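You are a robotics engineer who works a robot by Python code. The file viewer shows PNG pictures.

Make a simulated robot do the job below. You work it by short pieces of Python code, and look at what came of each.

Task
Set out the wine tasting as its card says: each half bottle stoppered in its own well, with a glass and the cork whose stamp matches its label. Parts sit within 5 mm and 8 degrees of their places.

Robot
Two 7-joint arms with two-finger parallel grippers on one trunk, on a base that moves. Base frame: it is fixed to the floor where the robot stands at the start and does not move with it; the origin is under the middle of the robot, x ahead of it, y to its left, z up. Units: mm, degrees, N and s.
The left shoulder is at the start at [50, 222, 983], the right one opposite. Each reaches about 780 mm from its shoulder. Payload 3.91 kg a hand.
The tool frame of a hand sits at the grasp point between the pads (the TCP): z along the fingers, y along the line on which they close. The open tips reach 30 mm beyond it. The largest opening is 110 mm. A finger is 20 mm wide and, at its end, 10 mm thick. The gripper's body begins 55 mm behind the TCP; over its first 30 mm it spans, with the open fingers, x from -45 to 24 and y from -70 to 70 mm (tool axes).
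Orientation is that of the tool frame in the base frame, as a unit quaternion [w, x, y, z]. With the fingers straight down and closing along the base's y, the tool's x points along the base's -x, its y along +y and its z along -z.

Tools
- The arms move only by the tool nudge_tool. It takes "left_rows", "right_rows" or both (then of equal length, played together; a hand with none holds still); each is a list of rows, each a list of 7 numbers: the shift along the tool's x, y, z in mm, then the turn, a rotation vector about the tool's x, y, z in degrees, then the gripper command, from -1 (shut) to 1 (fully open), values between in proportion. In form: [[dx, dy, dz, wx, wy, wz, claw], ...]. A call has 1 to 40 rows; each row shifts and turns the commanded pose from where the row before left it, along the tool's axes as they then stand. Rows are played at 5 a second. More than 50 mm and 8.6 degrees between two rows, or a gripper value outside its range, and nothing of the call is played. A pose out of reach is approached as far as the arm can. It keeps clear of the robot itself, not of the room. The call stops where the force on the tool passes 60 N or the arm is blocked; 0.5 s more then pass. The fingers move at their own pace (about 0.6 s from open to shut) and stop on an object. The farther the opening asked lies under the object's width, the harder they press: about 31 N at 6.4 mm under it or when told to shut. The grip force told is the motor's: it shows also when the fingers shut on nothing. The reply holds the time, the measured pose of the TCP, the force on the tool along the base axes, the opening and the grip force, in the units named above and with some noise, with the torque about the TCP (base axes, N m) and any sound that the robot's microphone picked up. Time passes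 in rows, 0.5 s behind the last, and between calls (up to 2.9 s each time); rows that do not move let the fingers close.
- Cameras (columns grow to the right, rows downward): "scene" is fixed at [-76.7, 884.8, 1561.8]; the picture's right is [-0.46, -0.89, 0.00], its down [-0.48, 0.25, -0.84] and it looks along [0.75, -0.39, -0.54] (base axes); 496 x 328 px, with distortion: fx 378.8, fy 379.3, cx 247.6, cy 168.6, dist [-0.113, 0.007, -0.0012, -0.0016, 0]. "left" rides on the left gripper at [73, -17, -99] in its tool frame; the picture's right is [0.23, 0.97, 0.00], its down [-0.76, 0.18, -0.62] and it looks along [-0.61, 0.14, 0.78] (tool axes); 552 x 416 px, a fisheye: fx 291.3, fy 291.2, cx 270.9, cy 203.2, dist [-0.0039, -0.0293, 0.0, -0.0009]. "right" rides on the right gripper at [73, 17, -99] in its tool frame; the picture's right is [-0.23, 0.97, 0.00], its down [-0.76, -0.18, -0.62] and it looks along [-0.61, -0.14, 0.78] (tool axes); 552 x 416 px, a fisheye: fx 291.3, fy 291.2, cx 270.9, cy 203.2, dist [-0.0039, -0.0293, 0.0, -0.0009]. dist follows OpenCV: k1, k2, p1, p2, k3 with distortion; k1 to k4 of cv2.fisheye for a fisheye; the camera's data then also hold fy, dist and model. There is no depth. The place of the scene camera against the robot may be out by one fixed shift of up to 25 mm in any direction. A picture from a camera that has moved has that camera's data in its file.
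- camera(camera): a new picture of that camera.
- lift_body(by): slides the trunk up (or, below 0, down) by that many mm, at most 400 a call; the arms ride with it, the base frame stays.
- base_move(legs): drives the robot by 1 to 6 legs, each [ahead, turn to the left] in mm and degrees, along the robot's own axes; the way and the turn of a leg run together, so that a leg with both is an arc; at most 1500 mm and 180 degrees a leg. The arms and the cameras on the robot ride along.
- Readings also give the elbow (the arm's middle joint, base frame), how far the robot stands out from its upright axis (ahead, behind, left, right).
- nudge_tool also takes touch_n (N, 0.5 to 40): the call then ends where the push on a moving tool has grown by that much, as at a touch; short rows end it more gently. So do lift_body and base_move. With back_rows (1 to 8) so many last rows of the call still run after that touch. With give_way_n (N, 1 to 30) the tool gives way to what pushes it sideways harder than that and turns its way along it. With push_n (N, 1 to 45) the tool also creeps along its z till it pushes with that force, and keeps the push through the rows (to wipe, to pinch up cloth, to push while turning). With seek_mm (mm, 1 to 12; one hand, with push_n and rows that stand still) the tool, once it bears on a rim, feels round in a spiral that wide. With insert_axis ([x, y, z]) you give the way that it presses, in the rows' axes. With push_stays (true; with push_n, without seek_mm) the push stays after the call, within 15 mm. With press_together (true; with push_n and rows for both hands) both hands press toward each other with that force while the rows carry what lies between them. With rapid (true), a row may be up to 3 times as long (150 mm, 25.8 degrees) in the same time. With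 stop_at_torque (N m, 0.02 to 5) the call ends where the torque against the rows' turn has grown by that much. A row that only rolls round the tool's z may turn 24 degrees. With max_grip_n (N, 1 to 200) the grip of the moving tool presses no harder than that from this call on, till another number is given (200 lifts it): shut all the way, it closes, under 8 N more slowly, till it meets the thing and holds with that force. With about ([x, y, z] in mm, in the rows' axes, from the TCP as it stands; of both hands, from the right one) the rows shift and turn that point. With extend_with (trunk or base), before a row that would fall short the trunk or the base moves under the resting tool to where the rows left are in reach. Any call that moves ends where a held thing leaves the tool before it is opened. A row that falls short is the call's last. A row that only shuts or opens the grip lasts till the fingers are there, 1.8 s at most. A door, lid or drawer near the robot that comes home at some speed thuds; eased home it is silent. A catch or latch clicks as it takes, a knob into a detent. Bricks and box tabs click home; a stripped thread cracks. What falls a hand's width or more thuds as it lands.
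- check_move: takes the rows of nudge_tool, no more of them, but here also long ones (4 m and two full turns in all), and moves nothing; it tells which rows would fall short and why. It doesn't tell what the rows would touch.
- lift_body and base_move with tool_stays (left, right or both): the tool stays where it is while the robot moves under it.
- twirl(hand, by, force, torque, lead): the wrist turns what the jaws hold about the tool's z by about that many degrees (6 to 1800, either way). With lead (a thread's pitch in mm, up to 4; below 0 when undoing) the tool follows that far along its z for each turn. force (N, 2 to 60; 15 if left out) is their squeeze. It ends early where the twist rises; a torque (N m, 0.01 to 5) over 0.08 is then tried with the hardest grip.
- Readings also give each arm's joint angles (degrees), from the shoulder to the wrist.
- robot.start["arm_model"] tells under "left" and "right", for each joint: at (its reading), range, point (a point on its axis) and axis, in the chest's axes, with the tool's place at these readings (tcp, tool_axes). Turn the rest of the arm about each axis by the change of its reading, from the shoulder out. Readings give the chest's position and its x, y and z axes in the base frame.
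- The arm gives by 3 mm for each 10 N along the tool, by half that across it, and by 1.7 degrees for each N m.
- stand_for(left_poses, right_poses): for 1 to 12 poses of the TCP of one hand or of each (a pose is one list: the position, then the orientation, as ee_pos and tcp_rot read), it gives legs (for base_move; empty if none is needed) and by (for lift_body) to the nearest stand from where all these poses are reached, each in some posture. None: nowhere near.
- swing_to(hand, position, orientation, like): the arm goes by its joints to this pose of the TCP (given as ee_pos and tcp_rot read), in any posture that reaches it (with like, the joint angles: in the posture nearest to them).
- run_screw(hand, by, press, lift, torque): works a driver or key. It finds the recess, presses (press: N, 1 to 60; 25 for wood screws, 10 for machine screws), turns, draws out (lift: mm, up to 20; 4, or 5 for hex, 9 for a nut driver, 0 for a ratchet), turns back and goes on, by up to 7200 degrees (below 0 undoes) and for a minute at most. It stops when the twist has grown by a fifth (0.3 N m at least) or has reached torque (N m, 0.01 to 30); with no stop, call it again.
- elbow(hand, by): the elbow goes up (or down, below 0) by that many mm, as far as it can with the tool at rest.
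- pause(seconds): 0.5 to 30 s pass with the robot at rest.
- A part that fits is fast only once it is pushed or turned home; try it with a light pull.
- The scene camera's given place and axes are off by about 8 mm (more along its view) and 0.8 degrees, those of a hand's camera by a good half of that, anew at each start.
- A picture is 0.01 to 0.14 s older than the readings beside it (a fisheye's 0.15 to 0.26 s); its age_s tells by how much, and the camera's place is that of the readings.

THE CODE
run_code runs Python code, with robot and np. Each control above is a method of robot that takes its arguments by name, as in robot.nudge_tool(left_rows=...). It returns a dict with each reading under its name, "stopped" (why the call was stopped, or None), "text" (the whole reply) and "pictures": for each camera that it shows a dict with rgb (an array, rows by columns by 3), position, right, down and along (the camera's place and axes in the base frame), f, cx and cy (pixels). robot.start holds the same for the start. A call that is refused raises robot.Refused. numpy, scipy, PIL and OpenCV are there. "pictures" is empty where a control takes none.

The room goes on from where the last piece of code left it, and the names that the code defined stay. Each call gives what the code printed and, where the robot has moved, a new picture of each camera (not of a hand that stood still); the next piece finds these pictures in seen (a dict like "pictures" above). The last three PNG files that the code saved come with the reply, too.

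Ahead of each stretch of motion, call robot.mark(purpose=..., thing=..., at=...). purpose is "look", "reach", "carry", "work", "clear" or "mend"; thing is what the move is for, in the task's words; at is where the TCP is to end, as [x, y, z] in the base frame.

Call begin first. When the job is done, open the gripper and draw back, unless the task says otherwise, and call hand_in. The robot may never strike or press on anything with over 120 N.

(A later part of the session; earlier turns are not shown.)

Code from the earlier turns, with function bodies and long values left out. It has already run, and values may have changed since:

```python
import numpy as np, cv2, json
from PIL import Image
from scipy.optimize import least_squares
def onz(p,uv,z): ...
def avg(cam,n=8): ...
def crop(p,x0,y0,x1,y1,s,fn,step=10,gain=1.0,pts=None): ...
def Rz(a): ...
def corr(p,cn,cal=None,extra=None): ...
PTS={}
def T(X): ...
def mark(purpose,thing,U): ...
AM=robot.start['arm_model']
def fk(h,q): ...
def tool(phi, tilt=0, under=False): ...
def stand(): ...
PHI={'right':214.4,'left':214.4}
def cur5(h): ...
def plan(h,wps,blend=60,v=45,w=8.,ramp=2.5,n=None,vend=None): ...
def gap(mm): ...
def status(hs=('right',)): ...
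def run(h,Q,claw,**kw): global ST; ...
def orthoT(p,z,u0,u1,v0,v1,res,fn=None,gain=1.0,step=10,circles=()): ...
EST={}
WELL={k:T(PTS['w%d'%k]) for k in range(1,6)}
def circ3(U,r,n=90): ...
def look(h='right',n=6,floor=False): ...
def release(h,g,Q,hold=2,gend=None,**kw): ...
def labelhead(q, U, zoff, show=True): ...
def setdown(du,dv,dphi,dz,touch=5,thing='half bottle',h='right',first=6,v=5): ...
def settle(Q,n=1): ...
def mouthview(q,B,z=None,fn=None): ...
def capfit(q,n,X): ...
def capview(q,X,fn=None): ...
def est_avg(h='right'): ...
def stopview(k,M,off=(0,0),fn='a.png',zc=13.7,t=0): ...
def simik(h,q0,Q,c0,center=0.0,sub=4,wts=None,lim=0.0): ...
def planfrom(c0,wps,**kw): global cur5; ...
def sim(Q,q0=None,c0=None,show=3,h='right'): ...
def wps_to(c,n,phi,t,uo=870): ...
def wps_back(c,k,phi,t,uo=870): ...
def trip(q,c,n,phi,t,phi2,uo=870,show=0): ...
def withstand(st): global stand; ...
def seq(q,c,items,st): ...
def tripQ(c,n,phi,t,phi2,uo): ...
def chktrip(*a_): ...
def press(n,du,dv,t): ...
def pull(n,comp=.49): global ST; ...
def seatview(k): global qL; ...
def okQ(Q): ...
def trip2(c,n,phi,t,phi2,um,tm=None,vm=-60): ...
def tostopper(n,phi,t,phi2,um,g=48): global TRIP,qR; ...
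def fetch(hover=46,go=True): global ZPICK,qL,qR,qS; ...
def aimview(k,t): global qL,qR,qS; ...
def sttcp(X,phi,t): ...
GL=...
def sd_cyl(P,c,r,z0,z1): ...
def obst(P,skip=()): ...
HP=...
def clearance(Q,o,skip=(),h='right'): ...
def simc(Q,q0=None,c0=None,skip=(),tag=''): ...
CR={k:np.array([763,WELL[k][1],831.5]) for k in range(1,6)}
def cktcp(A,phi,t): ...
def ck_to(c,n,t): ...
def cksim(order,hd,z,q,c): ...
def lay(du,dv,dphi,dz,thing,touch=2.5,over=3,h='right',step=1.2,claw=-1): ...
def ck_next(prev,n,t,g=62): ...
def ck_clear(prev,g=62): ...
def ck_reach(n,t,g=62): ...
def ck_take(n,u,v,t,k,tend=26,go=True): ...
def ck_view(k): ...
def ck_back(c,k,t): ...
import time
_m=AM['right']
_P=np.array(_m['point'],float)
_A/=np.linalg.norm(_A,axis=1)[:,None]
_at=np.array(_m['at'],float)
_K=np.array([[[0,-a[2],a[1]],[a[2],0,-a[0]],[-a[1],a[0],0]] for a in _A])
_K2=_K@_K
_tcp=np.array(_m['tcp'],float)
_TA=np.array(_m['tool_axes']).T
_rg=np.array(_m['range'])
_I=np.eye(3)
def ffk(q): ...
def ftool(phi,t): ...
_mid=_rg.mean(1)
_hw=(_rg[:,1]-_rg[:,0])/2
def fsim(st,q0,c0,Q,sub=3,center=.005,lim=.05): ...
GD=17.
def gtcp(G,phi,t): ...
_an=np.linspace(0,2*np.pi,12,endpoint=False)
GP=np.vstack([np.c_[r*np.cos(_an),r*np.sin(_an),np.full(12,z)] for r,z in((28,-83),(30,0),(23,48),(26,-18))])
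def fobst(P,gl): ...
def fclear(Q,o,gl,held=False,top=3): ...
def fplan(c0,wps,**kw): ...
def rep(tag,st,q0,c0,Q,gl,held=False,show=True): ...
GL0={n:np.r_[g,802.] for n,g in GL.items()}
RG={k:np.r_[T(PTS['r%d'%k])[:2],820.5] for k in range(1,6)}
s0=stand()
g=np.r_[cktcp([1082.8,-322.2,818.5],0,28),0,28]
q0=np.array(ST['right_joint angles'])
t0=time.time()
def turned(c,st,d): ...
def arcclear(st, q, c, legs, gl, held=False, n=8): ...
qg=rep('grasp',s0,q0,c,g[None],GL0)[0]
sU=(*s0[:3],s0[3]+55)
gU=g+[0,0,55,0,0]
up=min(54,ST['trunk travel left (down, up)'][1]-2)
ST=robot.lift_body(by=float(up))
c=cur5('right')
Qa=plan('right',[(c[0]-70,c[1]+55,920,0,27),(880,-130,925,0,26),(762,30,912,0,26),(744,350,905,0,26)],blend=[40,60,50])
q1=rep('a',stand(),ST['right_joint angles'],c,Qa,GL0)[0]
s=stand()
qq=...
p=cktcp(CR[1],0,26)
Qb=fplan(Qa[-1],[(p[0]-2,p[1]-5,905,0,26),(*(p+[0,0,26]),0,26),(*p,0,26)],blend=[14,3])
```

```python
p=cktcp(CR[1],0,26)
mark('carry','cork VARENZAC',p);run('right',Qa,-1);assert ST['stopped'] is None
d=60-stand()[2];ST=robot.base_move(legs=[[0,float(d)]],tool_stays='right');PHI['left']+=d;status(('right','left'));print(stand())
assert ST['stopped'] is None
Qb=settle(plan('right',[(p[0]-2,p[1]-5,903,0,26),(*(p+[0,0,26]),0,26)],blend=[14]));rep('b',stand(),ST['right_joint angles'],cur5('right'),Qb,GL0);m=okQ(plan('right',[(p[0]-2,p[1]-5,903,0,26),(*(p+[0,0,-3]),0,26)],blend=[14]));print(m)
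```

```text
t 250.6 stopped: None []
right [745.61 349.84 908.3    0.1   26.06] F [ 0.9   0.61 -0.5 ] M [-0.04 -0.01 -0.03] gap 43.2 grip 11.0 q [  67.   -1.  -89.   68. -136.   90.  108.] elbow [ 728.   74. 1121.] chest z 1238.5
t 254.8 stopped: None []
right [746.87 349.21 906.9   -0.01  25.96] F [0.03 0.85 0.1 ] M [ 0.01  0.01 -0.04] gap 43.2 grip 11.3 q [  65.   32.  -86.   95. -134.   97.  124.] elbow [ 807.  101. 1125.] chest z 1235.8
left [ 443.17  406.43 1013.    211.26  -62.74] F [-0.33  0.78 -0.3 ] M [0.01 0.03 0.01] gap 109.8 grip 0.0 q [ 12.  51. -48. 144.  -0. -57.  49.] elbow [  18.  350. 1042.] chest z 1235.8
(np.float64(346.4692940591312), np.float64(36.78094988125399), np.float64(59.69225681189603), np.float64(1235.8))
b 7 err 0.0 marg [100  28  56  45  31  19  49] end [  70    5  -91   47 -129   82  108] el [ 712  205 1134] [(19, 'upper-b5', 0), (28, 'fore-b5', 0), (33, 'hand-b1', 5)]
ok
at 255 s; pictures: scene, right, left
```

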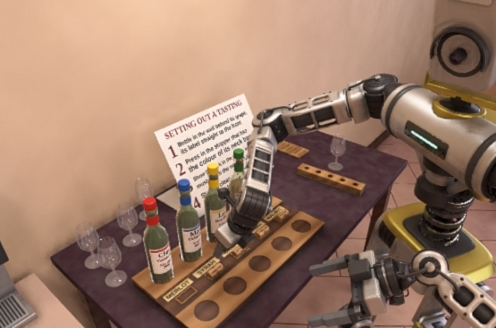

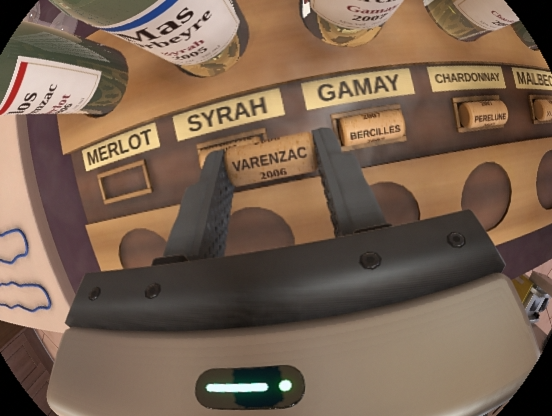

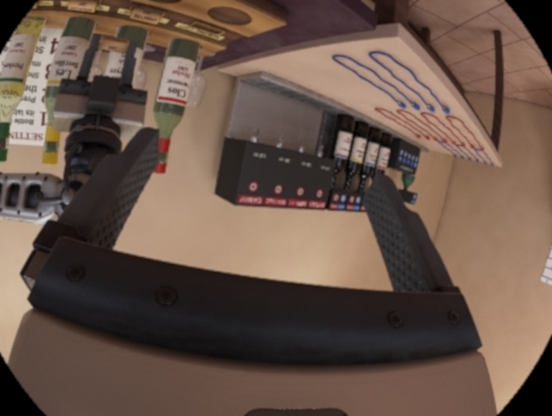

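```python
mark('carry','cork VARENZAC',p);run('right',Qb,-1);q=ck_view(1)
```

```text
t 256.5 stopped: None []
right [752.11 479.25 882.2   -0.01  26.07] F [ 0.61 -0.9  -0.1 ] M [ 0.01 -0.03 -0.01] gap 43.2 grip 11.3 q [  68.    6.  -86.   48. -134.   84.  107.] elbow [ 712.  199. 1127.] chest z 1235.8
R49 [('r3', [-0.7, 1.9], 30.2)]
R49 ex [ 0.32 -0.45 -0.42  0.07  0.16 -0.09] res 0.08
R49 tcp [751.49 477.14 883.82   0.17  26.06]
cork axis [764.01 477.17 858.22]
at 257 s; pictures: scene, right, a.png
```

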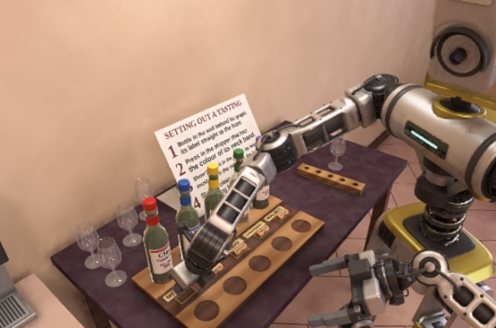

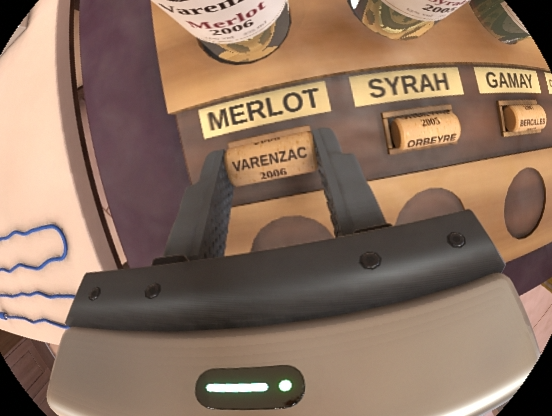

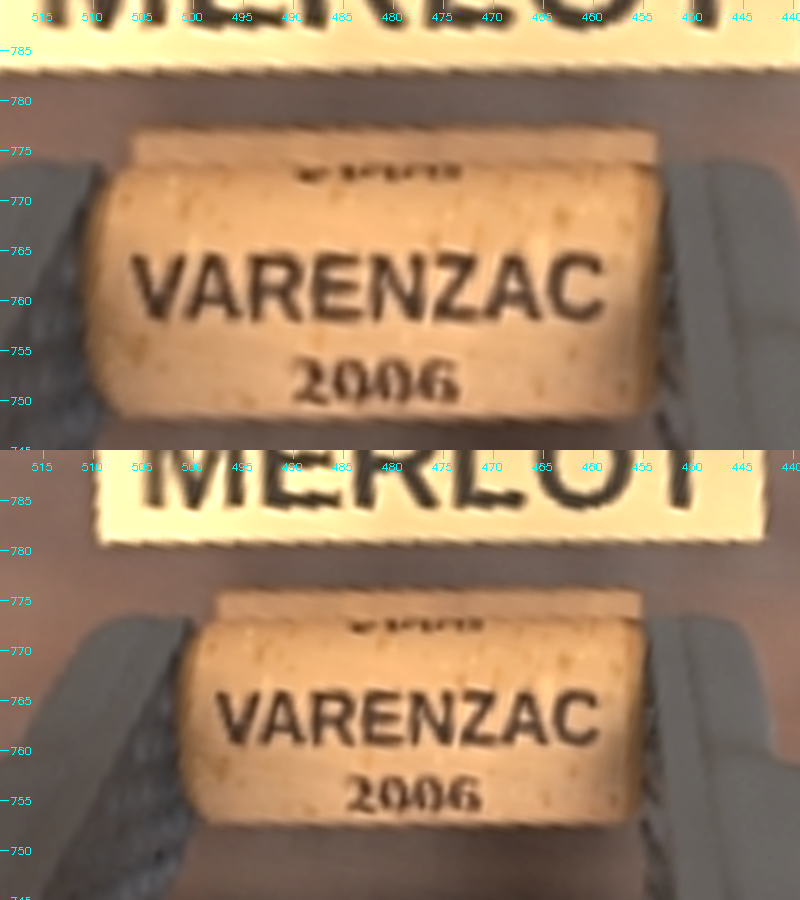

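```python
lay(.5,2.3,-.1,27.5,'cork VARENZAC')
q=look('right',4);v=CR[1][1];orthoT(q,826,740,790,v-40,v+40,.1,'a.png',gain=1.2,step=5)
```

```text
t 258.9 stopped: stopped in row 9 (right hand): the force on the tool changed by as much as was asked; the commanded pose now lies on the row's line, as far along as the tool got []
right [753.31 480.6  857.4   -0.01  25.96] F [0.04 0.63 0.3 ] M [-0.03  0.    0.  ] gap 43.2 grip 11.8 q [  66.    2.  -86.   40. -134.   79.  106.] elbow [ 693.  208. 1114.] chest z 1235.8
went down 24.800000000000068
R50 []
R50 tcp [753.71 480.46 855.04   0.11  25.9 ]
at 259 s; pictures: scene, right, a.png
```

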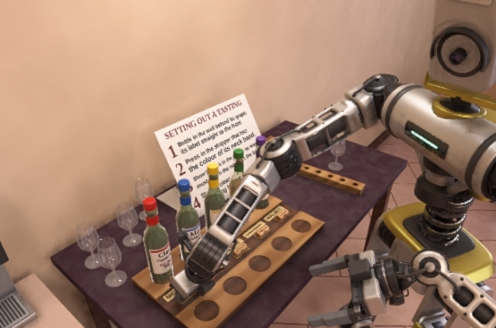

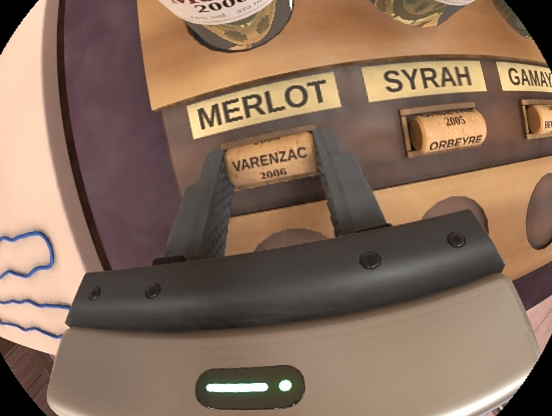

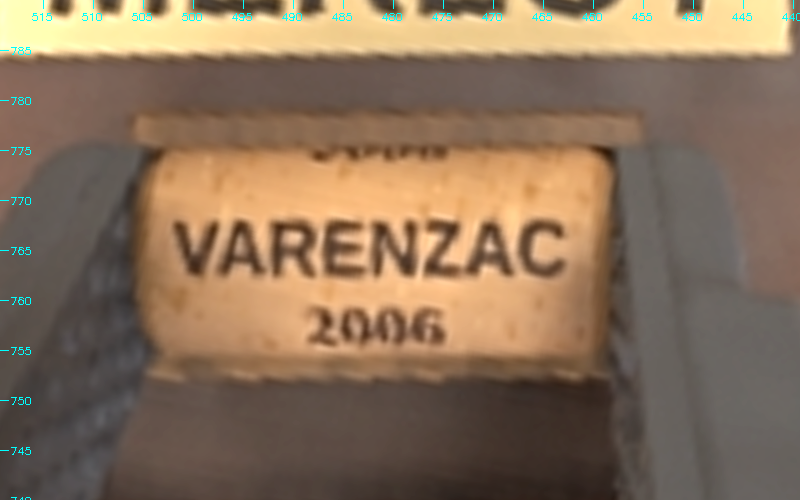

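```python
import os;print(os.cpu_count())
def mkstand(su,sv,h,z=1236): a=np.radians(h-77.3);return (su-227.5*np.cos(a),sv-227.5*np.sin(a),h,z)
def legclear(st):
    best=1e9
    for u in (615,662):
        for v in (555,600):
            x,y,_=Rz(-st[2])@[u-st[0],v-st[1],0];best=min(best,np.hypot(max(abs(x)-293,0),max(abs(y)-260,0)))
    return round(best)
def score(r):
    q,err,mg,cl,o=r;return min(cl[0][0],35)+0.1*min(cl[1][0],50)-10*max(0,err-.5)-3*np.maximum(0,np.array([10,8,8,4,10,8,10])-mg).sum()-2*max(0,35-min(x[0][3] for x in o))
def Gpose(u,v,z,ph,t): return gtcp([u,v,z],ph,t)
def mixp(a,b,f): return a+(b-a)*f
def path_reach(c0,g,ph,t,route,hov=85):
    G0=c0[:3]+GD*ftool(c0[3],c0[4])[:,2];f=lambda u,v,z,s:Gpose(u,v,z,mixp(c0[3],ph,s),mixp(c0[4],t,s))
    if route=='left': w=[f(max(G0[0],720),max(G0[1],540),1020,.5),f(860,590,1020,.8),f(g[0],g[1],1010,1),f(g[0],g[1],885+hov,1)];bl=[60,60,25]
    else:
        d=np.array(g[:2])-G0[:2];a=(790-G0[0])/d[0];b=(905-G0[0])/d[0]
        w=[f(*(G0[:2]+d*a*.7),1125,.3),f(*(G0[:2]+d*min(1,b*1.15)),1125,.8),f(g[0],g[1],1030,1),f(g[0],g[1],885+hov,1)];bl=[70,70,30]
    return w,bl
def path_carry(g,ph,t,k,pr,route,hov=24):
    r=RG[k];f=lambda u,v,z,s:Gpose(u,v,z,mixp(ph,pr,s),t);zr=903.5
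    if route=='left':
        w=[f(g[0],g[1],965,0),f(min(g[0]-30,930),585,990,.1),f(790,585,990,.35),f(r[0]+8,min(r[1]+60,520),965,.8),f(r[0],r[1],950,1),f(r[0],r[1],zr+hov,1)];bl=[30,50,60,30,14]
    else:
        d=r[:2]-np.array(g[:2]);a=(925-g[0])/d[0];b=(790-g[0])/d[0]
        w=[f(g[0],g[1],1040,0),f(*(g[:2]+d*a*.75),1180,.2),f(*(g[:2]+d*min(1,b*1.1)),1180,.8),f(r[0],r[1],1075,1),f(r[0],r[1],zr+hov,1)];bl=[50,60,50,40]
    return w,bl
def do_pick(st,q0,c0,n,ph,t,route,gl,show=False):
    g=gl[n];w,bl=path_reach(c0,g,ph,t,route);Q=fplan(c0,w+[Gpose(g[0],g[1],885,ph,t)],blend=bl+[2],v=50,ramp=1)
    return rep('pick %s %d %d %s'%(n,ph,t,route),st,q0,c0,Q,{k:v for k,v in gl.items() if k!=n},show=show),Q[-1]
def do_carry(st,q0,c0,n,k,pr,route,gl,show=False):
    g=gl[n];w,bl=path_carry(g,c0[3],c0[4],k,pr,route);r=RG[k];Q=fplan(c0,w+[Gpose(r[0],r[1],903.5,pr,c0[4])],blend=bl+[2],v=50,ramp=1)
    Q=np.vstack([Q,Q[-1]+[0,0,40,0,0],Q[-1]+[0,0,80,0,0]])
    return rep('  carry r%d %d %s'%(k,pr,route),st,q0,c0,Q,{k_:v for k_,v in gl.items() if k_!=n},held=True,show=show),Q[-1]
def startq(st,c):
    # a level-elbow posture at pose c, reached from the present one in the chest frame
    s=stand();cc=cur5('right');c_=np.r_[Rz(st[2]-s[2])@(cc[:3]-[s[0],s[1],s[3]])+[st[0],st[1],st[3]],cc[3]+st[2]-s[2],cc[4]]
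    return fsim(st,ST['right_joint angles'],c_,fplan(c_,[c]))[-1][0]
def seqsearch(st,seq,k5,verbose=True):
    gl={k:v for k,v in GL0.items() if k!='g5'};gl['p%d'%k5]=RG[k5];c0=np.array([720,560,1030,30,10.]);q=startq(st,c0);tot=[]
    for n,k,rp,rc in seq:
        P_=[]
        for t,phs in ((0,(0,45,90)),(15,(-30,0,30,60)),(26,(-30,0,30,60))):
            for ph in phs:
                r,c1=do_pick(st,q,c0,n,ph,t,rp,gl);P_.append((score(r),ph,t,r,c1))
        P_.sort(key=lambda x:-x[0]);B=[]
        for sc,ph,t,r,c1 in P_[:4]:
            for dp in (-90,-45,0,45,90):
                r2,c2=do_carry(st,r[0],c1,n,k,ph+dp,rc,gl);B.append((min(sc,score(r2))-abs(dp)/45,ph,t,ph+dp,sc,r,r2,c2))
        b=max(B,key=lambda x:x[0]);tot.append(round(b[0]))
        if verbose: print('  ',n,k,'score',round(b[0]),'ph,t,pr',b[1:4],'pick',round(b[4]),round(b[5][1]),b[5][3][0],'carry',round(b[6][1]),b[6][2].round().astype(int),b[6][3][0])
        q=b[6][0];c0=b[7];del gl[n];gl['p%d'%k]=RG[k]
    return tot
t0=time.time()
seq=[('gD',3,'left','left'),('gC',2,'left','left'),('gB',1,'top','left'),('gA',5,'top','top')]
for su,sv,h in ((555,230,60),(555,280,60)):
    st=mkstand(su,sv,h);print(np.round(st),legclear(st));print(seqsearch(st,seq,4),time.time()-t0)
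```

```text
2
[ 338.  298.   60. 1236.] 68
   gD 3 score -281 ph,t,pr (60, 15, 150) pick 13 0 (11, 'fore-b1', 9) carry 27 [93 27 51  0 58 41 99] (-5, 'hand-b1', 6)
   gC 2 score -235 ph,t,pr (60, 26, 150) pick -233 23 (5, 'hand-b1', 7) carry 0 [100  46  77   6  54  47 111] (-8, 'hand-b1', 8)
   gB 1 score 9 ph,t,pr (90, 0, 90) pick 9 0 (16, 'fore-b3', 13) carry 0 [105  69  80  15  47  13 130] (9, 'upper-b4', 12)
   gA 5 score -523 ph,t,pr (-30, 26, -120) pick 29 0 (26, 'hand-card', 19) carry 41 [ 1  1 52  1 42  1  0] (-4, 'hand-p4', 20)
[-281, -235, 9, -523] 6.75829553604126
[ 338.  348.   60. 1236.] 25
   gD 3 score -281 ph,t,pr (60, 15, 150) pick 14 0 (12, 'fore-b1', 9) carry 27 [95 14 43  0 60 42 81] (-5, 'hand-b1', 6)
   gC 2 score -283 ph,t,pr (60, 26, 150) pick -281 28 (1, 'upper-b3', 16) carry 0 [88 31 79  3 55 48 95] (-8, 'hand-b1', 8)
   gB 1 score -4 ph,t,pr (60, 26, 150) pick -2 0 (12, 'hand-gA', 15) carry 0 [ 12   8 135  12  85  72 112] (3, 'hand-p2', 16)
   gA 5 score -1085 ph,t,pr (60, 26, 150) pick -10 0 (-11, 'wrist-card', 16) carry 102 [73  0 20 25 90  1  2] (-2, 'wrist-card', 0)
[-281, -283, -4, -1085] 13.745330572128296
at 259 s; pictures: none, as the robot has not moved
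```

```python
FP=np.array([[x,y,z] for x in(-10,10) for y in(-62,-42,42,62) for z in(-50,-20,5)]+[[x,y,30] for x in(-10,10) for y in(-52,-42,42,52)]);HF=np.vstack([HP,FP])
def fclear(Q,o,gl,held=False,top=3):
    t=np.linspace(0,1,9)[:,None,None];PT=np.array([x[2] for x in o]);Rs=np.array([ftool(c[3],c[4]) for c in Q]);C=Q[:,:3]
    parts={'upper':(PT[:,1]+(PT[:,3]-PT[:,1])*t,55),'fore':(PT[:,3]+(PT[:,5]-PT[:,3])*t,46),'wrist':(C-Rs[:,:,2]*np.linspace(125,190,3)[:,None,None],46),'hand':(C+np.einsum('nij,kj->kni',Rs,HF),0)}
    if held: parts['glass']=(C+GD*Rs[:,:,2]+GP[:,None,:],0)
    res=[]
    for pn,(P,r) in parts.items():
        for on,d in fobst(P.reshape(-1,3),gl).items():
            i=int(d.argmin());res.append((round(float(d[i]-r),1),pn+'-'+on,i%len(Q)))
    return sorted(res)[:top]
def static(st,q0,c0,tg,gl,held=False):
    Q=c0+(tg-c0)*np.linspace(0,1,13)[1:,None];Q=np.vstack([Q,Q[-1:].repeat(6,0)]);o=fsim(st,q0,c0,Q,sub=2,center=.02);q=o[-1][0]
    return q,o[-1][1],np.minimum(q-_rg[:,0],_rg[:,1]-q),fclear(Q[-1:],o[-1:],gl,held),o[-1][2]
def best_static(st,G,gl,held,ts,phs,top=4):
    c0=np.r_[st[0]+520,st[1]+250,1030,st[2]-50,10.];q0=startq(st,c0);R=[]
    for t in ts:
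        for ph in phs:
            q,e,mg,cl,pts=static(st,q0,c0,gtcp(G,ph,t),gl,held)
            if e<1 and (mg>[8,8,8,5,8,6,8]).all() and q[3]>30: R.append((cl[0][0],ph,t,cl[0][1],int(q[3]),int(pts[3][2])))
    return sorted(R,reverse=True)[:top]
t0=time.time()
for su,sv,h in ((545,230,88),(545,280,88)):
    st=mkstand(su,sv,h);print(np.round(st),legclear(st))
    for n in ('gD','gC','gB','gA'):
        gl={k:v for k,v in GL0.items() if k!=n};print(n,best_static(st,np.r_[GL0[n][:2],885],gl,False,(0,15,28),range(-90,121,30)))
    for k in (1,2,3):
        print(k,[(t,[x[1] for x in sorted(best_static(st,np.r_[RG[k][:2],935],{},True,(t,),range(-180,121,30),20),key=lambda x:x[1]) if x[0]>15]) for t in (0,15,28)])
    print(time.time()-t0)
```

```text
[ 321.  188.   88. 1236.] 87
gD [(24.1, 30, 0, 'fore-b1', 51, 1180), (24.0, 0, 0, 'fore-b1', 51, 1180), (20.8, -30, 0, 'hand-b1', 51, 1179), (18.7, 60, 0, 'hand-gC', 51, 1180)]
gC [(9.4, 30, 15, 'hand-gD', 31, 1169), (1.0, 0, 28, 'hand-gD', 45, 1168), (-1.3, 60, 28, 'hand-gD', 48, 1189), (-6.6, 30, 28, 'hand-gD', 54, 1186)]
gB [(56.8, -90, 0, 'hand-gD', 41, 1199), (53.4, 120, 0, 'hand-gC', 41, 1199), (41.6, 90, 0, 'hand-gA', 41, 1199), (40.6, -60, 0, 'hand-gC', 41, 1199)]
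gA [(20.7, -60, 28, 'hand-wall', 33, 1185), (16.0, -30, 15, 'hand-wall', 47, 1223), (11.2, 0, 28, 'hand-gB', 69, 1256), (8.0, -30, 28, 'hand-gB', 59, 1229)]
1 [(0, [-30, 0, 30, 60, 90, 120]), (15, [-180, 0, 30, 60, 90, 120]), (28, [0, 90, 120])]
2 [(0, []), (15, []), (28, [])]
3 [(0, []), (15, []), (28, [-180])]
8.332118034362793
[ 321.  238.   88. 1236.] 41
gD [(34.0, 30, 0, 'fore-b1', 64, 1203), (28.5, 0, 0, 'hand-b1', 64, 1203), (20.8, -30, 0, 'hand-b1', 64, 1203), (18.7, 60, 0, 'hand-gC', 64, 1203)]
gC [(15.1, 0, 15, 'hand-gD', 44, 1183), (9.4, 30, 15, 'hand-gD', 48, 1193), (8.9, 60, 15, 'hand-gD', 44, 1193), (7.9, 90, 28, 'hand-gD', 37, 1193)]
gB [(56.8, -90, 0, 'hand-gD', 51, 1225), (53.4, 120, 0, 'hand-gC', 51, 1225), (41.6, 90, 0, 'hand-gA', 51, 1225), (40.6, -60, 0, 'hand-gC', 51, 1225)]
gA [(20.7, -60, 28, 'hand-wall', 44, 1211), (16.0, -30, 15, 'hand-wall', 52, 1242), (13.1, -60, 15, 'hand-wall', 39, 1217), (11.2, 0, 28, 'hand-gB', 72, 1271)]
1 [(0, [-180, -120, -30, 0, 30, 60, 90, 120]), (15, [120]), (28, [120])]
2 [(0, []), (15, []), (28, [])]
3 [(0, []), (15, []), (28, [])]
16.400582551956177
at 259 s; pictures: none, as the robot has not moved
```

```python
for su,sv,h in ((545,230,88),(545,230,65),(520,200,70)):
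    st=mkstand(su,sv,h);print(np.round(st),legclear(st));c0=np.r_[690,560,1000,0,10.];q0=startq(st,c0)
    for k,ph,t in ((2,0,0),(2,-60,15),(2,-90,28),(3,-90,15),(3,-90,28),(3,-120,28),(3,0,0)):
        q,e,mg,cl,pts=static(st,q0,c0,gtcp(np.r_[RG[k][:2],925],ph,t),{},True);print('  ',k,ph,t,round(e,1),q.round().astype(int),pts[3].round().astype(int),cl[:2])
```

```text
[ 321.  188.   88. 1236.] 87
   2 0 0 0.0 [  43  106  -79  141 -111   60  130] [ 835  179 1284] [(45.4, 'hand-b2', 0), (75.9, 'hand-b3', 0)]
   2 -60 15 22.7 [ -30   51   19  136 -127  115  171] [ 778  148 1069] [(11.6, 'upper-b4', 0), (20.6, 'fore-b4', 0)]
   2 -90 28 134.0 [ -33   43   27  120 -127  113  172] [ 752  123 1050] [(32.8, 'fore-b2', 0), (36.9, 'fore-b3', 0)]
   3 -90 15 51.1 [ -54   25   45  142 -131  111  172] [ 675   19 1070] [(67.3, 'hand-b3', 0), (69.8, 'hand-b2', 0)]
   3 -90 28 99.5 [ -61   31   44  138 -128  108  171] [ 702   14 1103] [(65.5, 'hand-b2', 0), (66.9, 'fore-b3', 0)]
   3 -120 28 142.1 [ -44   -1   48  138 -151  114  169] [ 547   32 1013] [(41.0, 'hand-b3', 0), (55.7, 'hand-b2', 0)]
   3 0 0 34.0 [  15  122  -81  144 -124   28  131] [ 806  187 1375] [(45.7, 'hand-b3', 0), (76.0, 'hand-b4', 0)]
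[ 323.  278.   65. 1236.] 81
   2 0 0 0.0 [  50   86  -77  141 -113   75  123] [ 828  137 1212] [(45.4, 'hand-b2', 0), (75.9, 'hand-b3', 0)]
   2 -60 15 23.0 [   2   57  -20  135 -127  115  171] [ 779  148 1070] [(11.1, 'upper-b4', 0), (20.1, 'fore-b4', 0)]
   2 -90 28 151.4 [ -10   59   -6  118 -119  107  170] [ 774  116 1082] [(13.6, 'fore-b2', 0), (16.9, 'fore-b3', 0)]
   3 -90 15 49.3 [ -42   40   26  142 -133  113  171] [ 668   23 1060] [(67.3, 'hand-b3', 0), (69.8, 'hand-b2', 0)]
   3 -90 28 102.8 [ -53   53   29  138 -125  106  172] [ 711   12 1118] [(62.4, 'fore-b3', 0), (65.5, 'hand-b2', 0)]
   3 -120 28 155.0 [ -51   23   36  137 -137  107  172] [ 577   -3 1052] [(41.0, 'hand-b3', 0), (55.7, 'hand-b2', 0)]
   3 0 0 34.0 [  15  110  -63  144 -116   47  114] [ 799   98 1319] [(45.7, 'hand-b3', 0), (76.0, 'hand-b4', 0)]
[ 294.  229.   70. 1236.] 123
   2 0 0 0.0 [  51   87  -75  133 -109   74  119] [ 809  129 1217] [(45.4, 'hand-b2', 0), (75.9, 'hand-b3', 0)]
   2 -60 15 10.7 [   8   58  -20  128 -123  115  171] [ 768  153 1077] [(20.2, 'upper-b4', 0), (29.2, 'fore-b4', 0)]
   2 -90 28 157.3 [  50   62  -63   91 -105  106  171] [ 803  228 1144] [(6.3, 'fore-b1', 0), (17.9, 'fore-b2', 0)]
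   3 -90 15 53.6 [ -40   42   29  138 -129  112  172] [ 673   12 1062] [(67.3, 'hand-b3', 0), (69.8, 'hand-b2', 0)]
   3 -90 28 95.3 [ -36   48   22  130 -130  115  169] [ 698   29 1068] [(65.5, 'hand-b2', 0), (66.5, 'fore-b3', 0)]
   3 -120 28 276.0 [  50   67  -61   71 -102  104  171] [ 808  209 1158] [(0.2, 'fore-b2', 0), (6.4, 'fore-b1', 0)]
   3 0 0 2.3 [  42  108  -82  144 -114   57  114] [ 775   56 1293] [(45.7, 'hand-b3', 0), (76.0, 'hand-b4', 0)]
at 259 s; pictures: none, as the robot has not moved
```

```python
def GW(L,t): return [gtcp(x[:3],x[3],x[4] if len(x)>4 else t) for x in L]
def seg(tag,st,q,c,L,t,bl,gl,held=False,show=True):
    Q=fplan(c,GW(L,t),blend=bl,v=48,ramp=1.5);r=rep(tag,st,q,c,Q,gl,held,show);return r[0],Q[-1],r
def whole(st,show=True):
    gl=dict(GL0);c=np.array([735,540,1030,15,10.]);q=startq(st,c);R=[]
    def S(tag,L,t,bl,held=False):
        nonlocal q,c
        q,c,r=seg(tag,st,q,c,L,t,bl,gl,held,show);R.append(round(score(r)))
    del gl['gD'];S('pickD',[(860,600,1030,15),(955,558,1000,15),(955,558,885,15)],0,[50,30])
    S('carry1',[(955,565,950,15),(850,600,985,15),(750,560,985,30),(693,479,965,45),(693,479,903.5,45),(693,479,985,45)],0,[25,50,50,20,1],True);gl['p1']=RG[1]
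    del gl['gC'];S('pickC',[(760,580,1040,40,5),(900,600,1040,30,15),(1040,558,975,25),(1054,563,885,25)],24,[50,50,20])
    S('carry3',[(1040,555,1040,30),(940,500,1185,70),(790,380,1185,160),(693,280,1090,190),(693,280,903.5,190),(700,282,985,190)],24,[50,60,60,40,1],True);gl['p3']=RG[3]
    del gl['gB'];S('pickB',[(740,300,1130,150),(920,400,1130,70,18),(1040,436,1000,40),(1046,439,885,40)],18,[60,60,30])
    S('carry2',[(1040,438,1040,45),(950,425,1185,90),(770,395,1185,170),(693,379,1090,200),(693,379,903.5,200),(697,381,985,200)],18,[50,60,50,40,1],True);gl['p2']=RG[2]
    del gl['gA'];S('pickA',[(740,380,1130,150),(930,360,1130,40,22),(1095,335,1000,0),(1107,335,885,0)],26,[60,60,30])
    return R
for su,sv,h in ((545,250,88),(545,250,75),(535,240,65)):
    st=mkstand(su,sv,h);print(np.round(st),legclear(st));print(whole(st))
```

```text
[ 321.  208.   88. 1236.] 68
pickD 9 err 0.0 marg [96 61 68 26 63 24 68] end [ 58  77 -79  58 -85  69  52] el [ 833  317 1193] [(29.4, 'fore-b1', 8), (31.2, 'hand-b1', 4), (44.9, 'fore-b2', 8)]
carry1 13 err 0.0 marg [101  52  65  12  59  30  89] end [ 63  95 -74 132 -96  80  81] el [ 843  238 1243] [(16.8, 'hand-b1', 3), (39.0, 'fore-b1', 0), (39.1, 'glass-gC', 0)]
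pickC 12 err 0.0 marg [101  53  70  15  58  24  92] end [  52   78  -77   55 -100   48   47] el [ 835  305 1190] [(15.5, 'hand-gB', 11), (29.4, 'hand-p1', 0), (32.9, 'hand-b1', 5)]
carry3 30 err 0.0 marg [83  2 27  3 61 12 61] end [  80  141 -103  137  -75   78 -111] el [ 741   28 1271] [(20.7, 'hand-gB', 0), (30.6, 'wrist-b3', 27), (30.7, 'fore-b3', 27)]
pickB 23 err 4.8 marg [58  0 41  6 75  3 62] end [  68   99 -106   71  -79   38   19] el [ 841  214 1241] [(27.3, 'hand-gA', 22), (31.1, 'hand-p3', 0), (43.9, 'hand-b2', 15)]
carry2 29 err 0.0 marg [96 25 44  8 78 12 73] end [ 62 116 -83 134 -75  70 -99] el [ 818  143 1291] [(9.2, 'hand-p1', 26), (16.1, 'hand-p3', 25), (27.8, 'hand-gA', 0)]
pickA 29 err 0.0 marg [103   0  53  10  76  37  73] end [ 38 101 -94  69 -86  29  67] el [ 840  215 1266] [(11.2, 'hand-card', 28), (30.4, 'hand-wall', 28), (30.6, 'hand-p2', 0)]
[33, 21, 18, 5, -51, 11, -10]
[ 318.  259.   75. 1236.] 70
pickD 9 err 0.0 marg [92 74 68 27 61 21 69] end [ 64  64 -79  58 -93  73  52] el [ 831  311 1175] [(23.7, 'fore-b1', 8), (31.2, 'hand-b1', 4), (33.1, 'fore-b2', 8)]
carry1 13 err 0.0 marg [96 66 63 12 57 27 91] end [ 69  81 -78 132 -98  86  80] el [ 842  233 1217] [(16.8, 'hand-b1', 3), (33.2, 'fore-b1', 0), (39.1, 'glass-gC', 0)]
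pickC 12 err 0.0 marg [93 67 68 15 53 22 93] end [  60   67  -79   55 -108   52   46] el [ 833  298 1172] [(15.5, 'hand-gB', 11), (24.8, 'fore-b2', 11), (29.4, 'hand-p1', 0)]
carry3 30 err 0.0 marg [85 15 34  3 55  9 61] end [  75  128  -98  137  -75   77 -111] el [ 742   30 1277] [(20.7, 'hand-gB', 0), (30.6, 'wrist-b3', 27), (30.7, 'fore-b3', 27)]
pickB 23 err 0.0 marg [93  8 51  6 75 28 62] end [ 27  87 -56  71 -89  45  20] el [ 838  196 1214] [(27.3, 'hand-gA', 22), (31.1, 'hand-p3', 0), (43.9, 'hand-b2', 15)]
carry2 29 err 0.0 marg [94 32 79  8 75 16 73] end [ 41 105 -61 134 -75  70 -99] el [ 818  142 1290] [(9.2, 'hand-p1', 26), (16.1, 'hand-p3', 25), (27.8, 'hand-gA', 0)]
pickA 29 err 0.0 marg [24  2 87 10 87 42 73] end [-42 106 -21  69 -77  23  65] el [ 840  236 1278] [(11.2, 'hand-card', 28), (30.4, 'hand-wall', 28), (30.6, 'hand-p2', 0)]
[27, 20, 18, 22, 29, 11, -2]
[ 313.  288.   65. 1236.] 76
pickD 9 err 0.0 marg [89 75 67 30 60 20 71] end [ 68  52 -80  51 -96  76  49] el [ 815  316 1165] [(16.9, 'fore-b1', 8), (26.2, 'fore-b2', 8), (31.2, 'hand-b1', 4)]
carry1 13 err 0.0 marg [93 75 60 15 57 26 93] end [ 74  71 -82 129 -99  88  78] el [ 832  226 1206] [(16.8, 'hand-b1', 3), (27.0, 'fore-b1', 0), (35.3, 'fore-b2', 0)]
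pickC 12 err 0.0 marg [87 77 64 18 53 22 95] end [  67   54  -83   48 -109   53   41] el [ 817  304 1162] [(15.5, 'hand-gB', 11), (17.1, 'fore-b2', 11), (24.4, 'fore-b1', 11)]
carry3 30 err 0.0 marg [76 28 42  6 54  6 61] end [  73  116  -93  135  -74   79 -111] el [ 741   27 1268] [(20.7, 'hand-gB', 0), (27.7, 'fore-b2', 0), (30.6, 'wrist-b3', 27)]
pickB 23 err 0.0 marg [95 22 56  9 61 25 63] end [  37   73  -50   66 -103   57   16] el [ 819  185 1163] [(22.7, 'fore-b3', 22), (27.3, 'hand-gA', 22), (31.1, 'hand-p3', 0)]
carry2 29 err 0.0 marg [99 53 89 11 61  4 73] end [ 38  92 -52 131 -79  81 -98] el [ 811  125 1240] [(9.2, 'hand-p1', 26), (16.1, 'hand-p3', 25), (27.8, 'hand-gA', 0)]
pickA 29 err 0.0 marg [ 0 12 96 13 87 34 75] end [-66 114   4  64 -73  25  61] el [ 832  232 1268] [(11.2, 'hand-card', 28), (30.4, 'hand-wall', 28), (30.6, 'hand-p2', 0)]
[20, 20, 17, 19, 25, -3, -15]
at 259 s; pictures: none, as the robot has not moved
```

```python
def drive_states(st,legs,n=6):
    x,y,h,z=st;S=[]
    for a,d in legs:
        for i in range(n):
            hm=np.radians(h+d/n/2);k=np.sinc(np.radians(d/n)/2/np.pi);x+=a/n*k*np.cos(hm);y+=a/n*k*np.sin(hm);h+=d/n;S.append((x,y,h,z))
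    return S
def staysim(st,q,c,legs,gl,held=False):
    S=drive_states(st,legs);o=[]
    for s in S: r=fsim(s,q,c,c[None],sub=2)[0];q=r[0];o.append(r)
    qs=np.array([x[0] for x in o]);print('stay err',round(max(x[1] for x in o),1),'marg',np.minimum(qs-_rg[:,0],_rg[:,1]-qs).min(0).round(),'end',q.round(),o[-1][2][3].round(),fclear(np.array([c]*len(o)),o,gl,held),'leg',min(legclear(s) for s in S),'max u',round(max(s[0] for s in S)),'end',np.round(S[-1]))
    return S[-1],q
s=stand();S2=mkstand(545,250,76);print(S2)
f=lambda x:np.array(drive_states(s,[(25,x[0]),(x[1],0),(80,S2[2]-s[2]-x[0])])[-1][:2])-S2[:2]
x=least_squares(f,[45,120]).x;LEGS=[[25.,float(x[0])],[float(x[1]),0.],[80.,float(S2[2]-s[2]-x[0])]];print(LEGS)
c=cur5('right');cs=np.array([740,505,1020,15,16.]);Q=plan('right',[c+[-5,0,36,0,0],cs],blend=15,v=40)
q1=rep('up',s,ST['right_joint angles'],c,Q,GL0)[0];print(okQ(Q))
st,q2=staysim(s,q1,cs,LEGS,GL0)
gl=dict(GL0);del gl['gD'];seg('pickD',st,q2,cs,[(790,590,1015,15,8),(880,590,1010,15),(955,558,1000,15),(955,558,885,15)],0,[50,40,30],gl);
crop(robot.camera(camera='left')['pictures']['left'],0,0,552,416,2,'a.png',step=0,gain=1.4)
```

```text
(np.float64(317.5585563790861), np.float64(255.16136838780776), 76, 1236)
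[[25.0, 45.50943457387988], [119.28548997694735, 0.0], [80.0, -29.202489516343626]]
up 7 err 0.0 marg [87 26 60 40 31 24 65] end [  83   10  -82   54 -116   91   88] el [ 738  207 1201] [(20.1, 'hand-b1', 0), (56.0, 'hand-b2', 0), (80.9, 'wrist-b1', 0)]
ok
stay err 0.0 marg [89. 28. 64. 11. 49. 20. 60.] end [  68.   80.  -74.  130. -112.   94.  111.] [ 843.  247. 1214.] [(59.6, 'hand-b1', 0), (83.5, 'upper-b3', 2), (85.6, 'upper-b4', 1)] leg 57 max u 351 end [ 318.  255.   76. 1236.]
pickD 9 err 0.0 marg [97 69 73 18 54 21 64] end [ 61  65 -74  58 -94  74  52] el [ 830  310 1171] [(21.6, 'hand-b1', 4), (22.4, 'fore-b1', 8), (30.5, 'fore-b2', 8)]
at 259 s; pictures: scene, a.png
```

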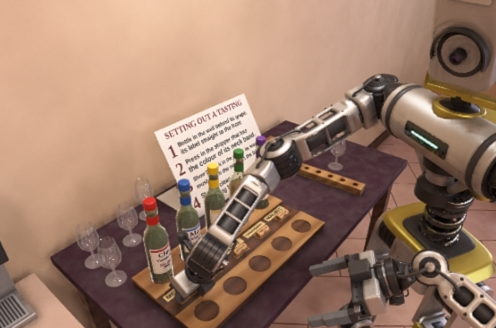

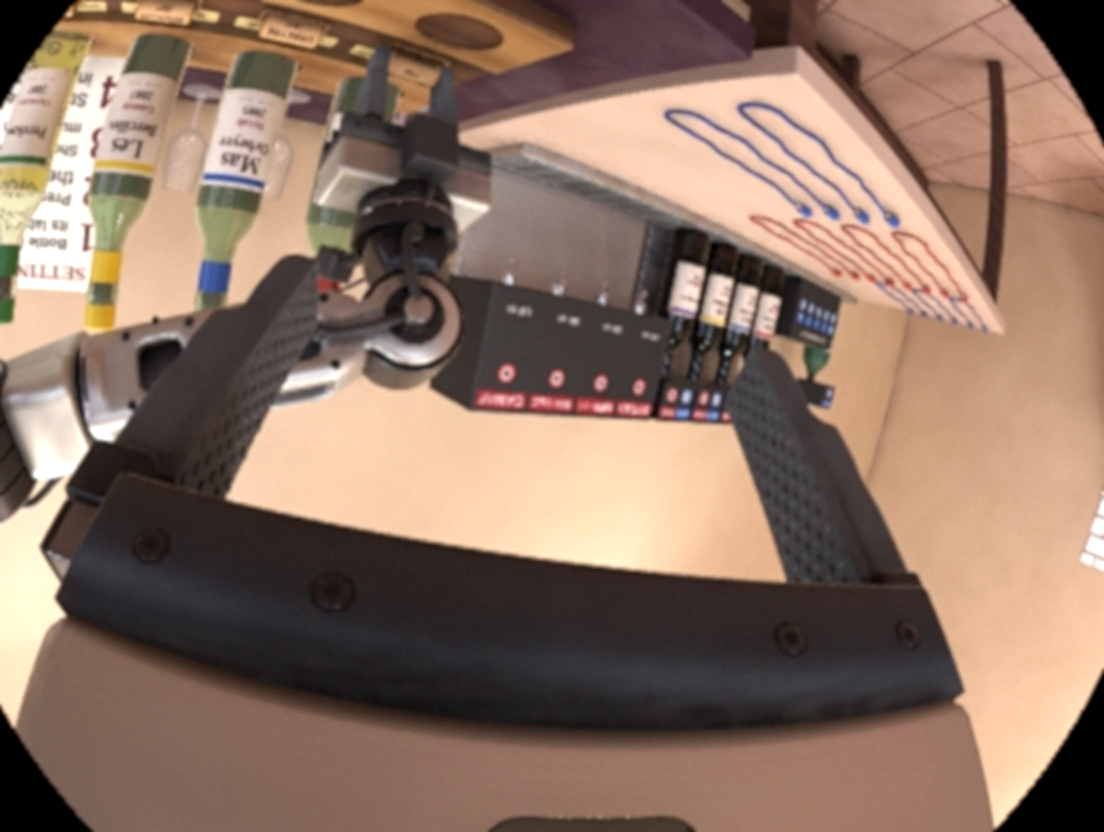

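```python
Q=settle(Q);mark('clear','cork VARENZAC',cs[:3]);release('right',62,Q,hold=2,gend=84)
q=look('right',6);crop(q,0,0,552,416,2,'a.png',step=0,gain=1.2)
pl=corr(avg('left',4),'left');X=T(onz(pl,np.array([[401,23.5],[499,165],[231,65],[262,73],[225,160],[235,204]]),803)) if False else None
crop(pl,180,0,400,230,4,'b.png',gain=1.5)
```

```text
t 261.3 stopped: None []
right [ 739.57  504.82 1021.4    14.76   15.92] F [-0.41  0.06 -0.2 ] M [-0.02 -0.01  0.01] gap 84.2 grip 0.0 q [  81.    9.  -77.   54. -120.   93.   87.] elbow [ 735.  208. 1192.] chest z 1235.8
R51 [('r1', [-3.4, 3.9], 30.7), ('r3', [-1.8, 1.6], 30.6), ('r4', [-1.2, 0.4], 30.5), ('r5', [-0.7, -0.6], 30.5)]
R51 ex [ 3.81 -0.85  1.36  0.4  -0.1   0.29] res 0.68
R51 tcp [ 740.35  502.03 1019.58   14.44   16.2 ]
at 261 s; pictures: scene, right, a.png, b.png
```

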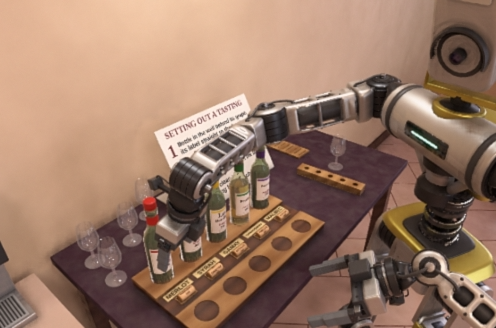

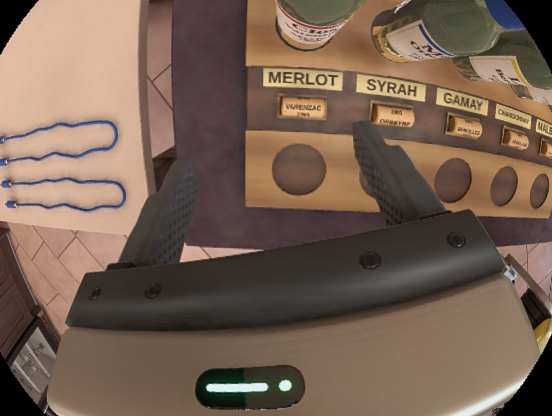

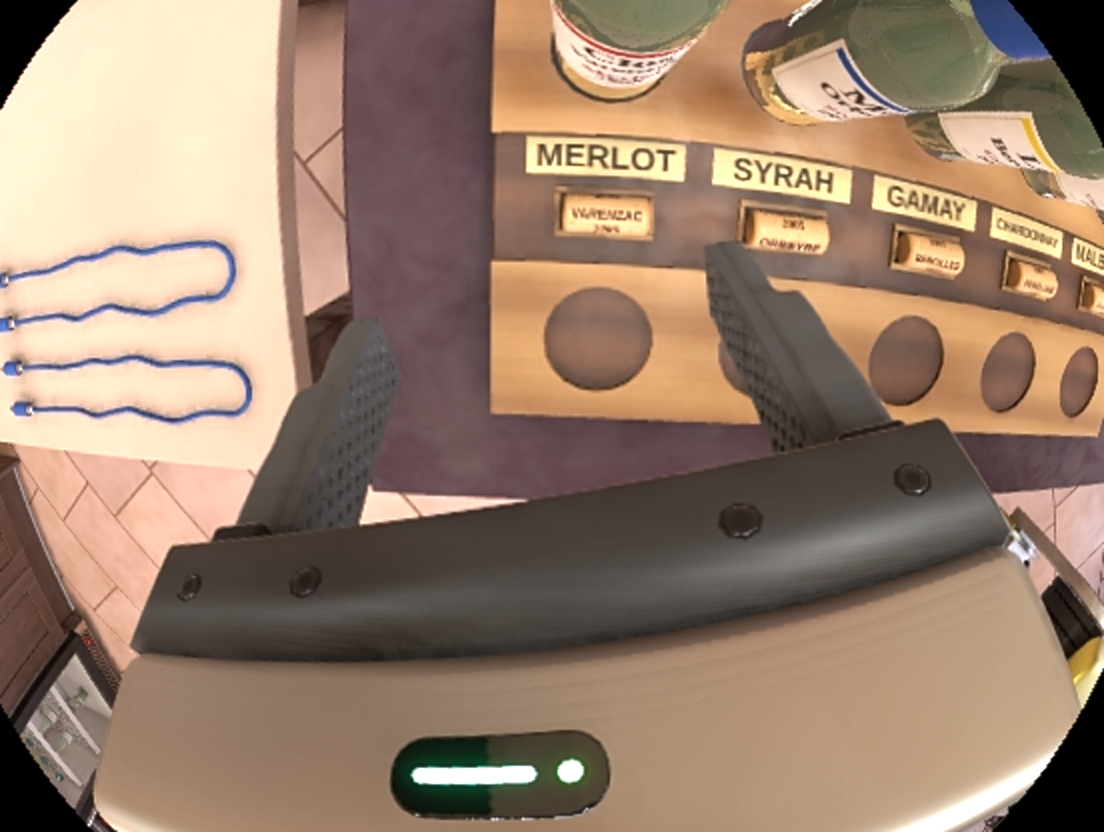

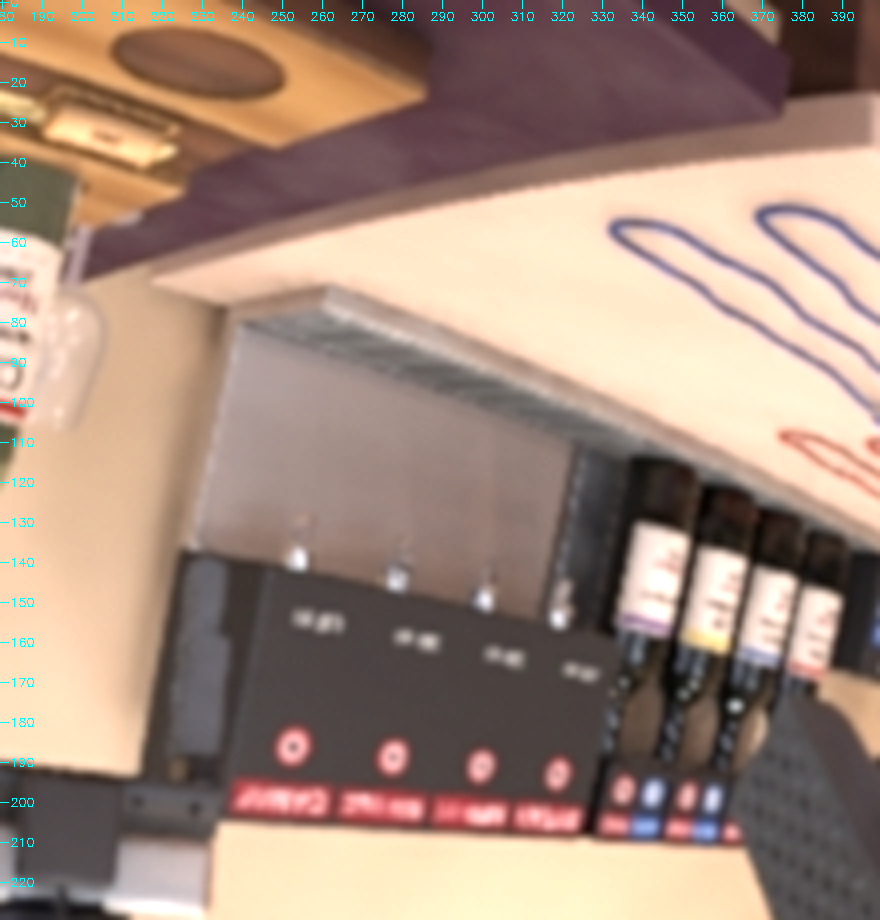

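```python
for z in (805,820,835): print(z,T(onz(pl,np.array([[262,72.],[237,76],[217,69],[397,36]]),z)).round())
print(T(onz(q,np.array([[127,235.],[149,195],[148,0],[186,243],[173,0]]),815)).round())
EST.pop('right',None)
mark('reach','glass',(955,558,902));ST=robot.base_move(legs=LEGS,tool_stays='right');PHI['left']+=sum(l[1] for l in LEGS);status(('right','left'));print(stand(),ST['stands out'])
```

```text
805 [[ 946.  714.  805.]
 [1062.  711.  805.]
 [1054.  643.  805.]
 [ 541.  639.  805.]]
820 [[ 898.  683.  820.]
 [1005.  680.  820.]
 [ 997.  618.  820.]
 [ 526.  614.  820.]]
835 [[850. 652. 835.]
 [947. 650. 835.]
 [940. 593. 835.]
 [511. 589. 835.]]
[[590. 713. 815.]
 [652. 667. 815.]
 [900. 661. 815.]
 [585. 622. 815.]
 [893. 628. 815.]]
t 275.2 stopped: None []
right [ 739.86  506.32 1021.6    15.01   15.93] F [ 0.61 -0.36 -0.5 ] M [-0.01  0.03 -0.01] gap 84.2 grip 0.0 q [  62.   77.  -67.  130. -112.   96.  111.] elbow [ 843.  254. 1202.] chest z 1236.5
left [ 309.42  635.84 1013.6   227.48  -62.77] F [-0.15 -0.37  0.3 ] M [-0.02  0.02  0.02] gap 109.8 grip 0.0 q [ 11.  50. -48. 144.  -1. -57.  48.] elbow [ -81.  458. 1040.] chest z 1236.5
(np.float64(320.12833646948224), np.float64(253.48342783953743), np.float64(75.80579358195604), np.float64(1236.5)) [426.0, 293.0, 513.0, 574.0]
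at 275 s; pictures: scene, left
```

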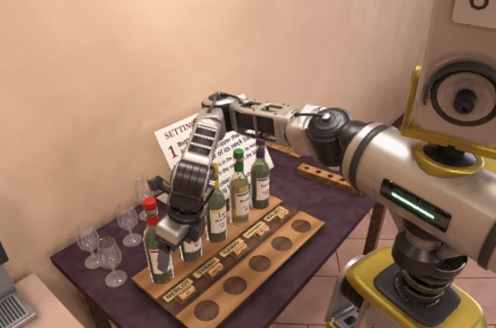

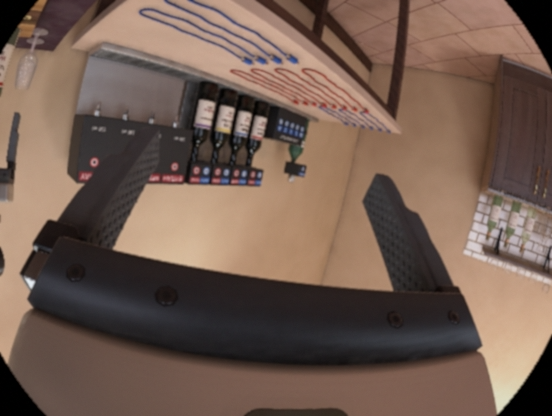

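```python
GLc=dict(GL0);del GLc['gD']
c=cur5('right');L=[(790,595,1010,15,8),(880,600,1005,15),(955,558,995,15),(955,558,972,15)]
Q=settle(plan('right',GW(L,0),blend=[50,40,18]));rep('reach',stand(),ST['right_joint angles'],c,Q,GL0)
QQ=np.vstack([Q,gtcp((955,558,930),15,0),gtcp((955,558,885),15,0)]);m=okQ(QQ);print(m);assert m=='ok'
mark('reach','glass',(955,558,902));run('right',Q,gap(86))
q=look('right',8);crop(q,0,0,552,416,2,'a.png',step=0,gain=1.3)
```

```text
reach 10 err 0.0 marg [101  70  80  17  53  19  63] end [ 66  69 -66  65 -98  88  55] el [ 839  294 1194] [(22.8, 'hand-b1', 5), (30.9, 'hand-gD', 8), (69.1, 'hand-gC', 8)]
ok
t 277.3 stopped: None []
right [953.53 557.69 989.7   15.    -0.07] F [-0.36 -0.61  0.3 ] M [0.02 0.   0.03] gap 86.4 grip 0.0 q [  63.   69.  -62.   66. -100.   89.   56.] elbow [ 841.  290. 1187.] chest z 1236.5
R52 []
R52 tcp [953.45 557.55 989.12  14.87  -0.13]
at 277 s; pictures: scene, right, a.png
```

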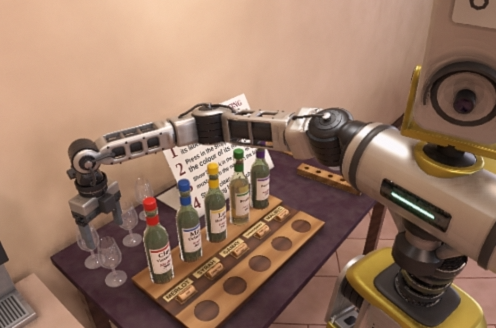

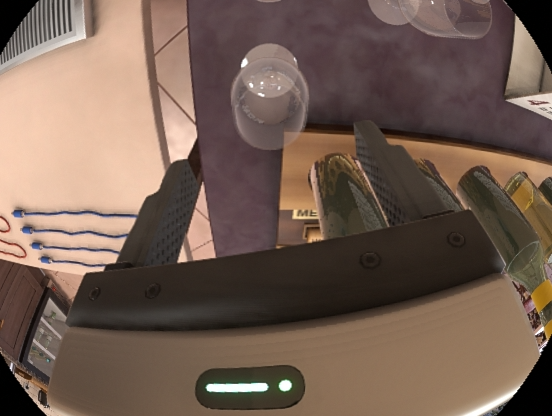

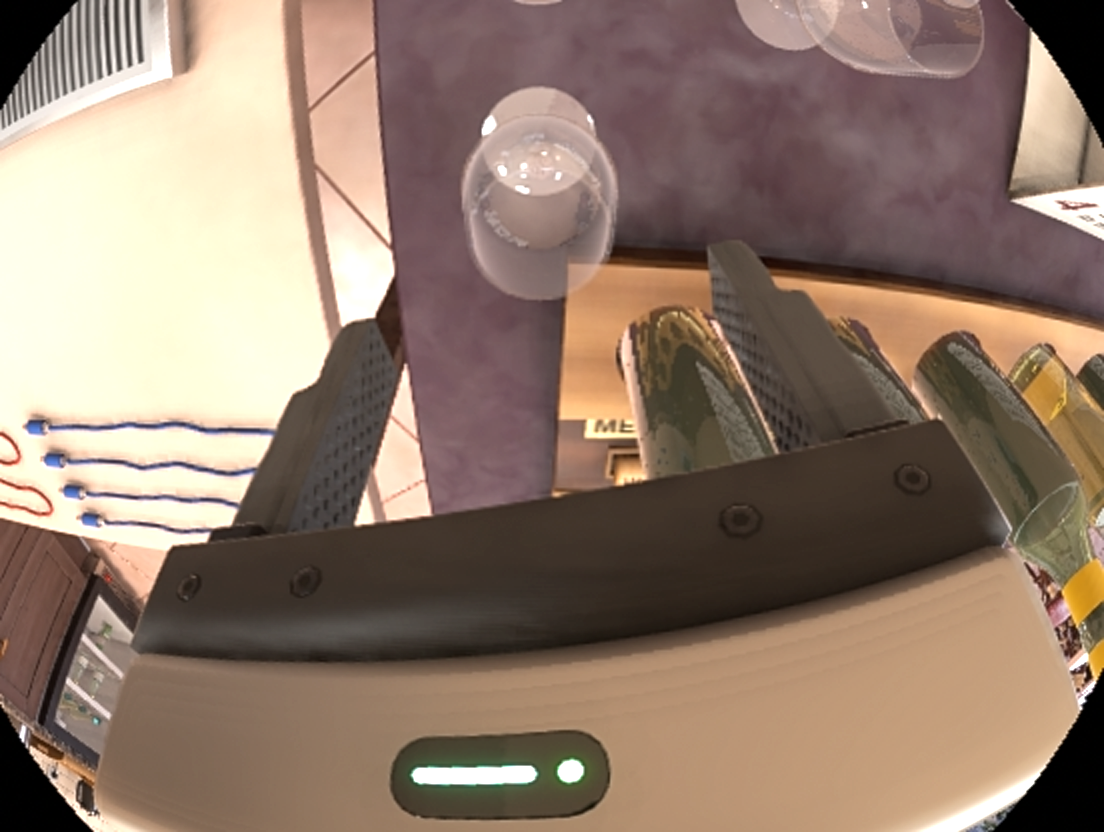

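```python
def gview(q,u,v,z0=802,fn='a.png',gain=1.5):
    ims=[orthoT(q,z0+dz,u-42,u+42,v-42,v+42,.2,None,gain=gain,circles=[(u,v,r)]) for dz,r in((1,28),(83,29.5),(131,22))]
    Image.fromarray(np.hstack([i[:419,:419] for i in ims])).save(fn)
gview(q,955,558);crop(q,215,30,325,160,8,'b.png',gain=1.6)
```

```text
at 277 s; pictures: a.png, b.png
```

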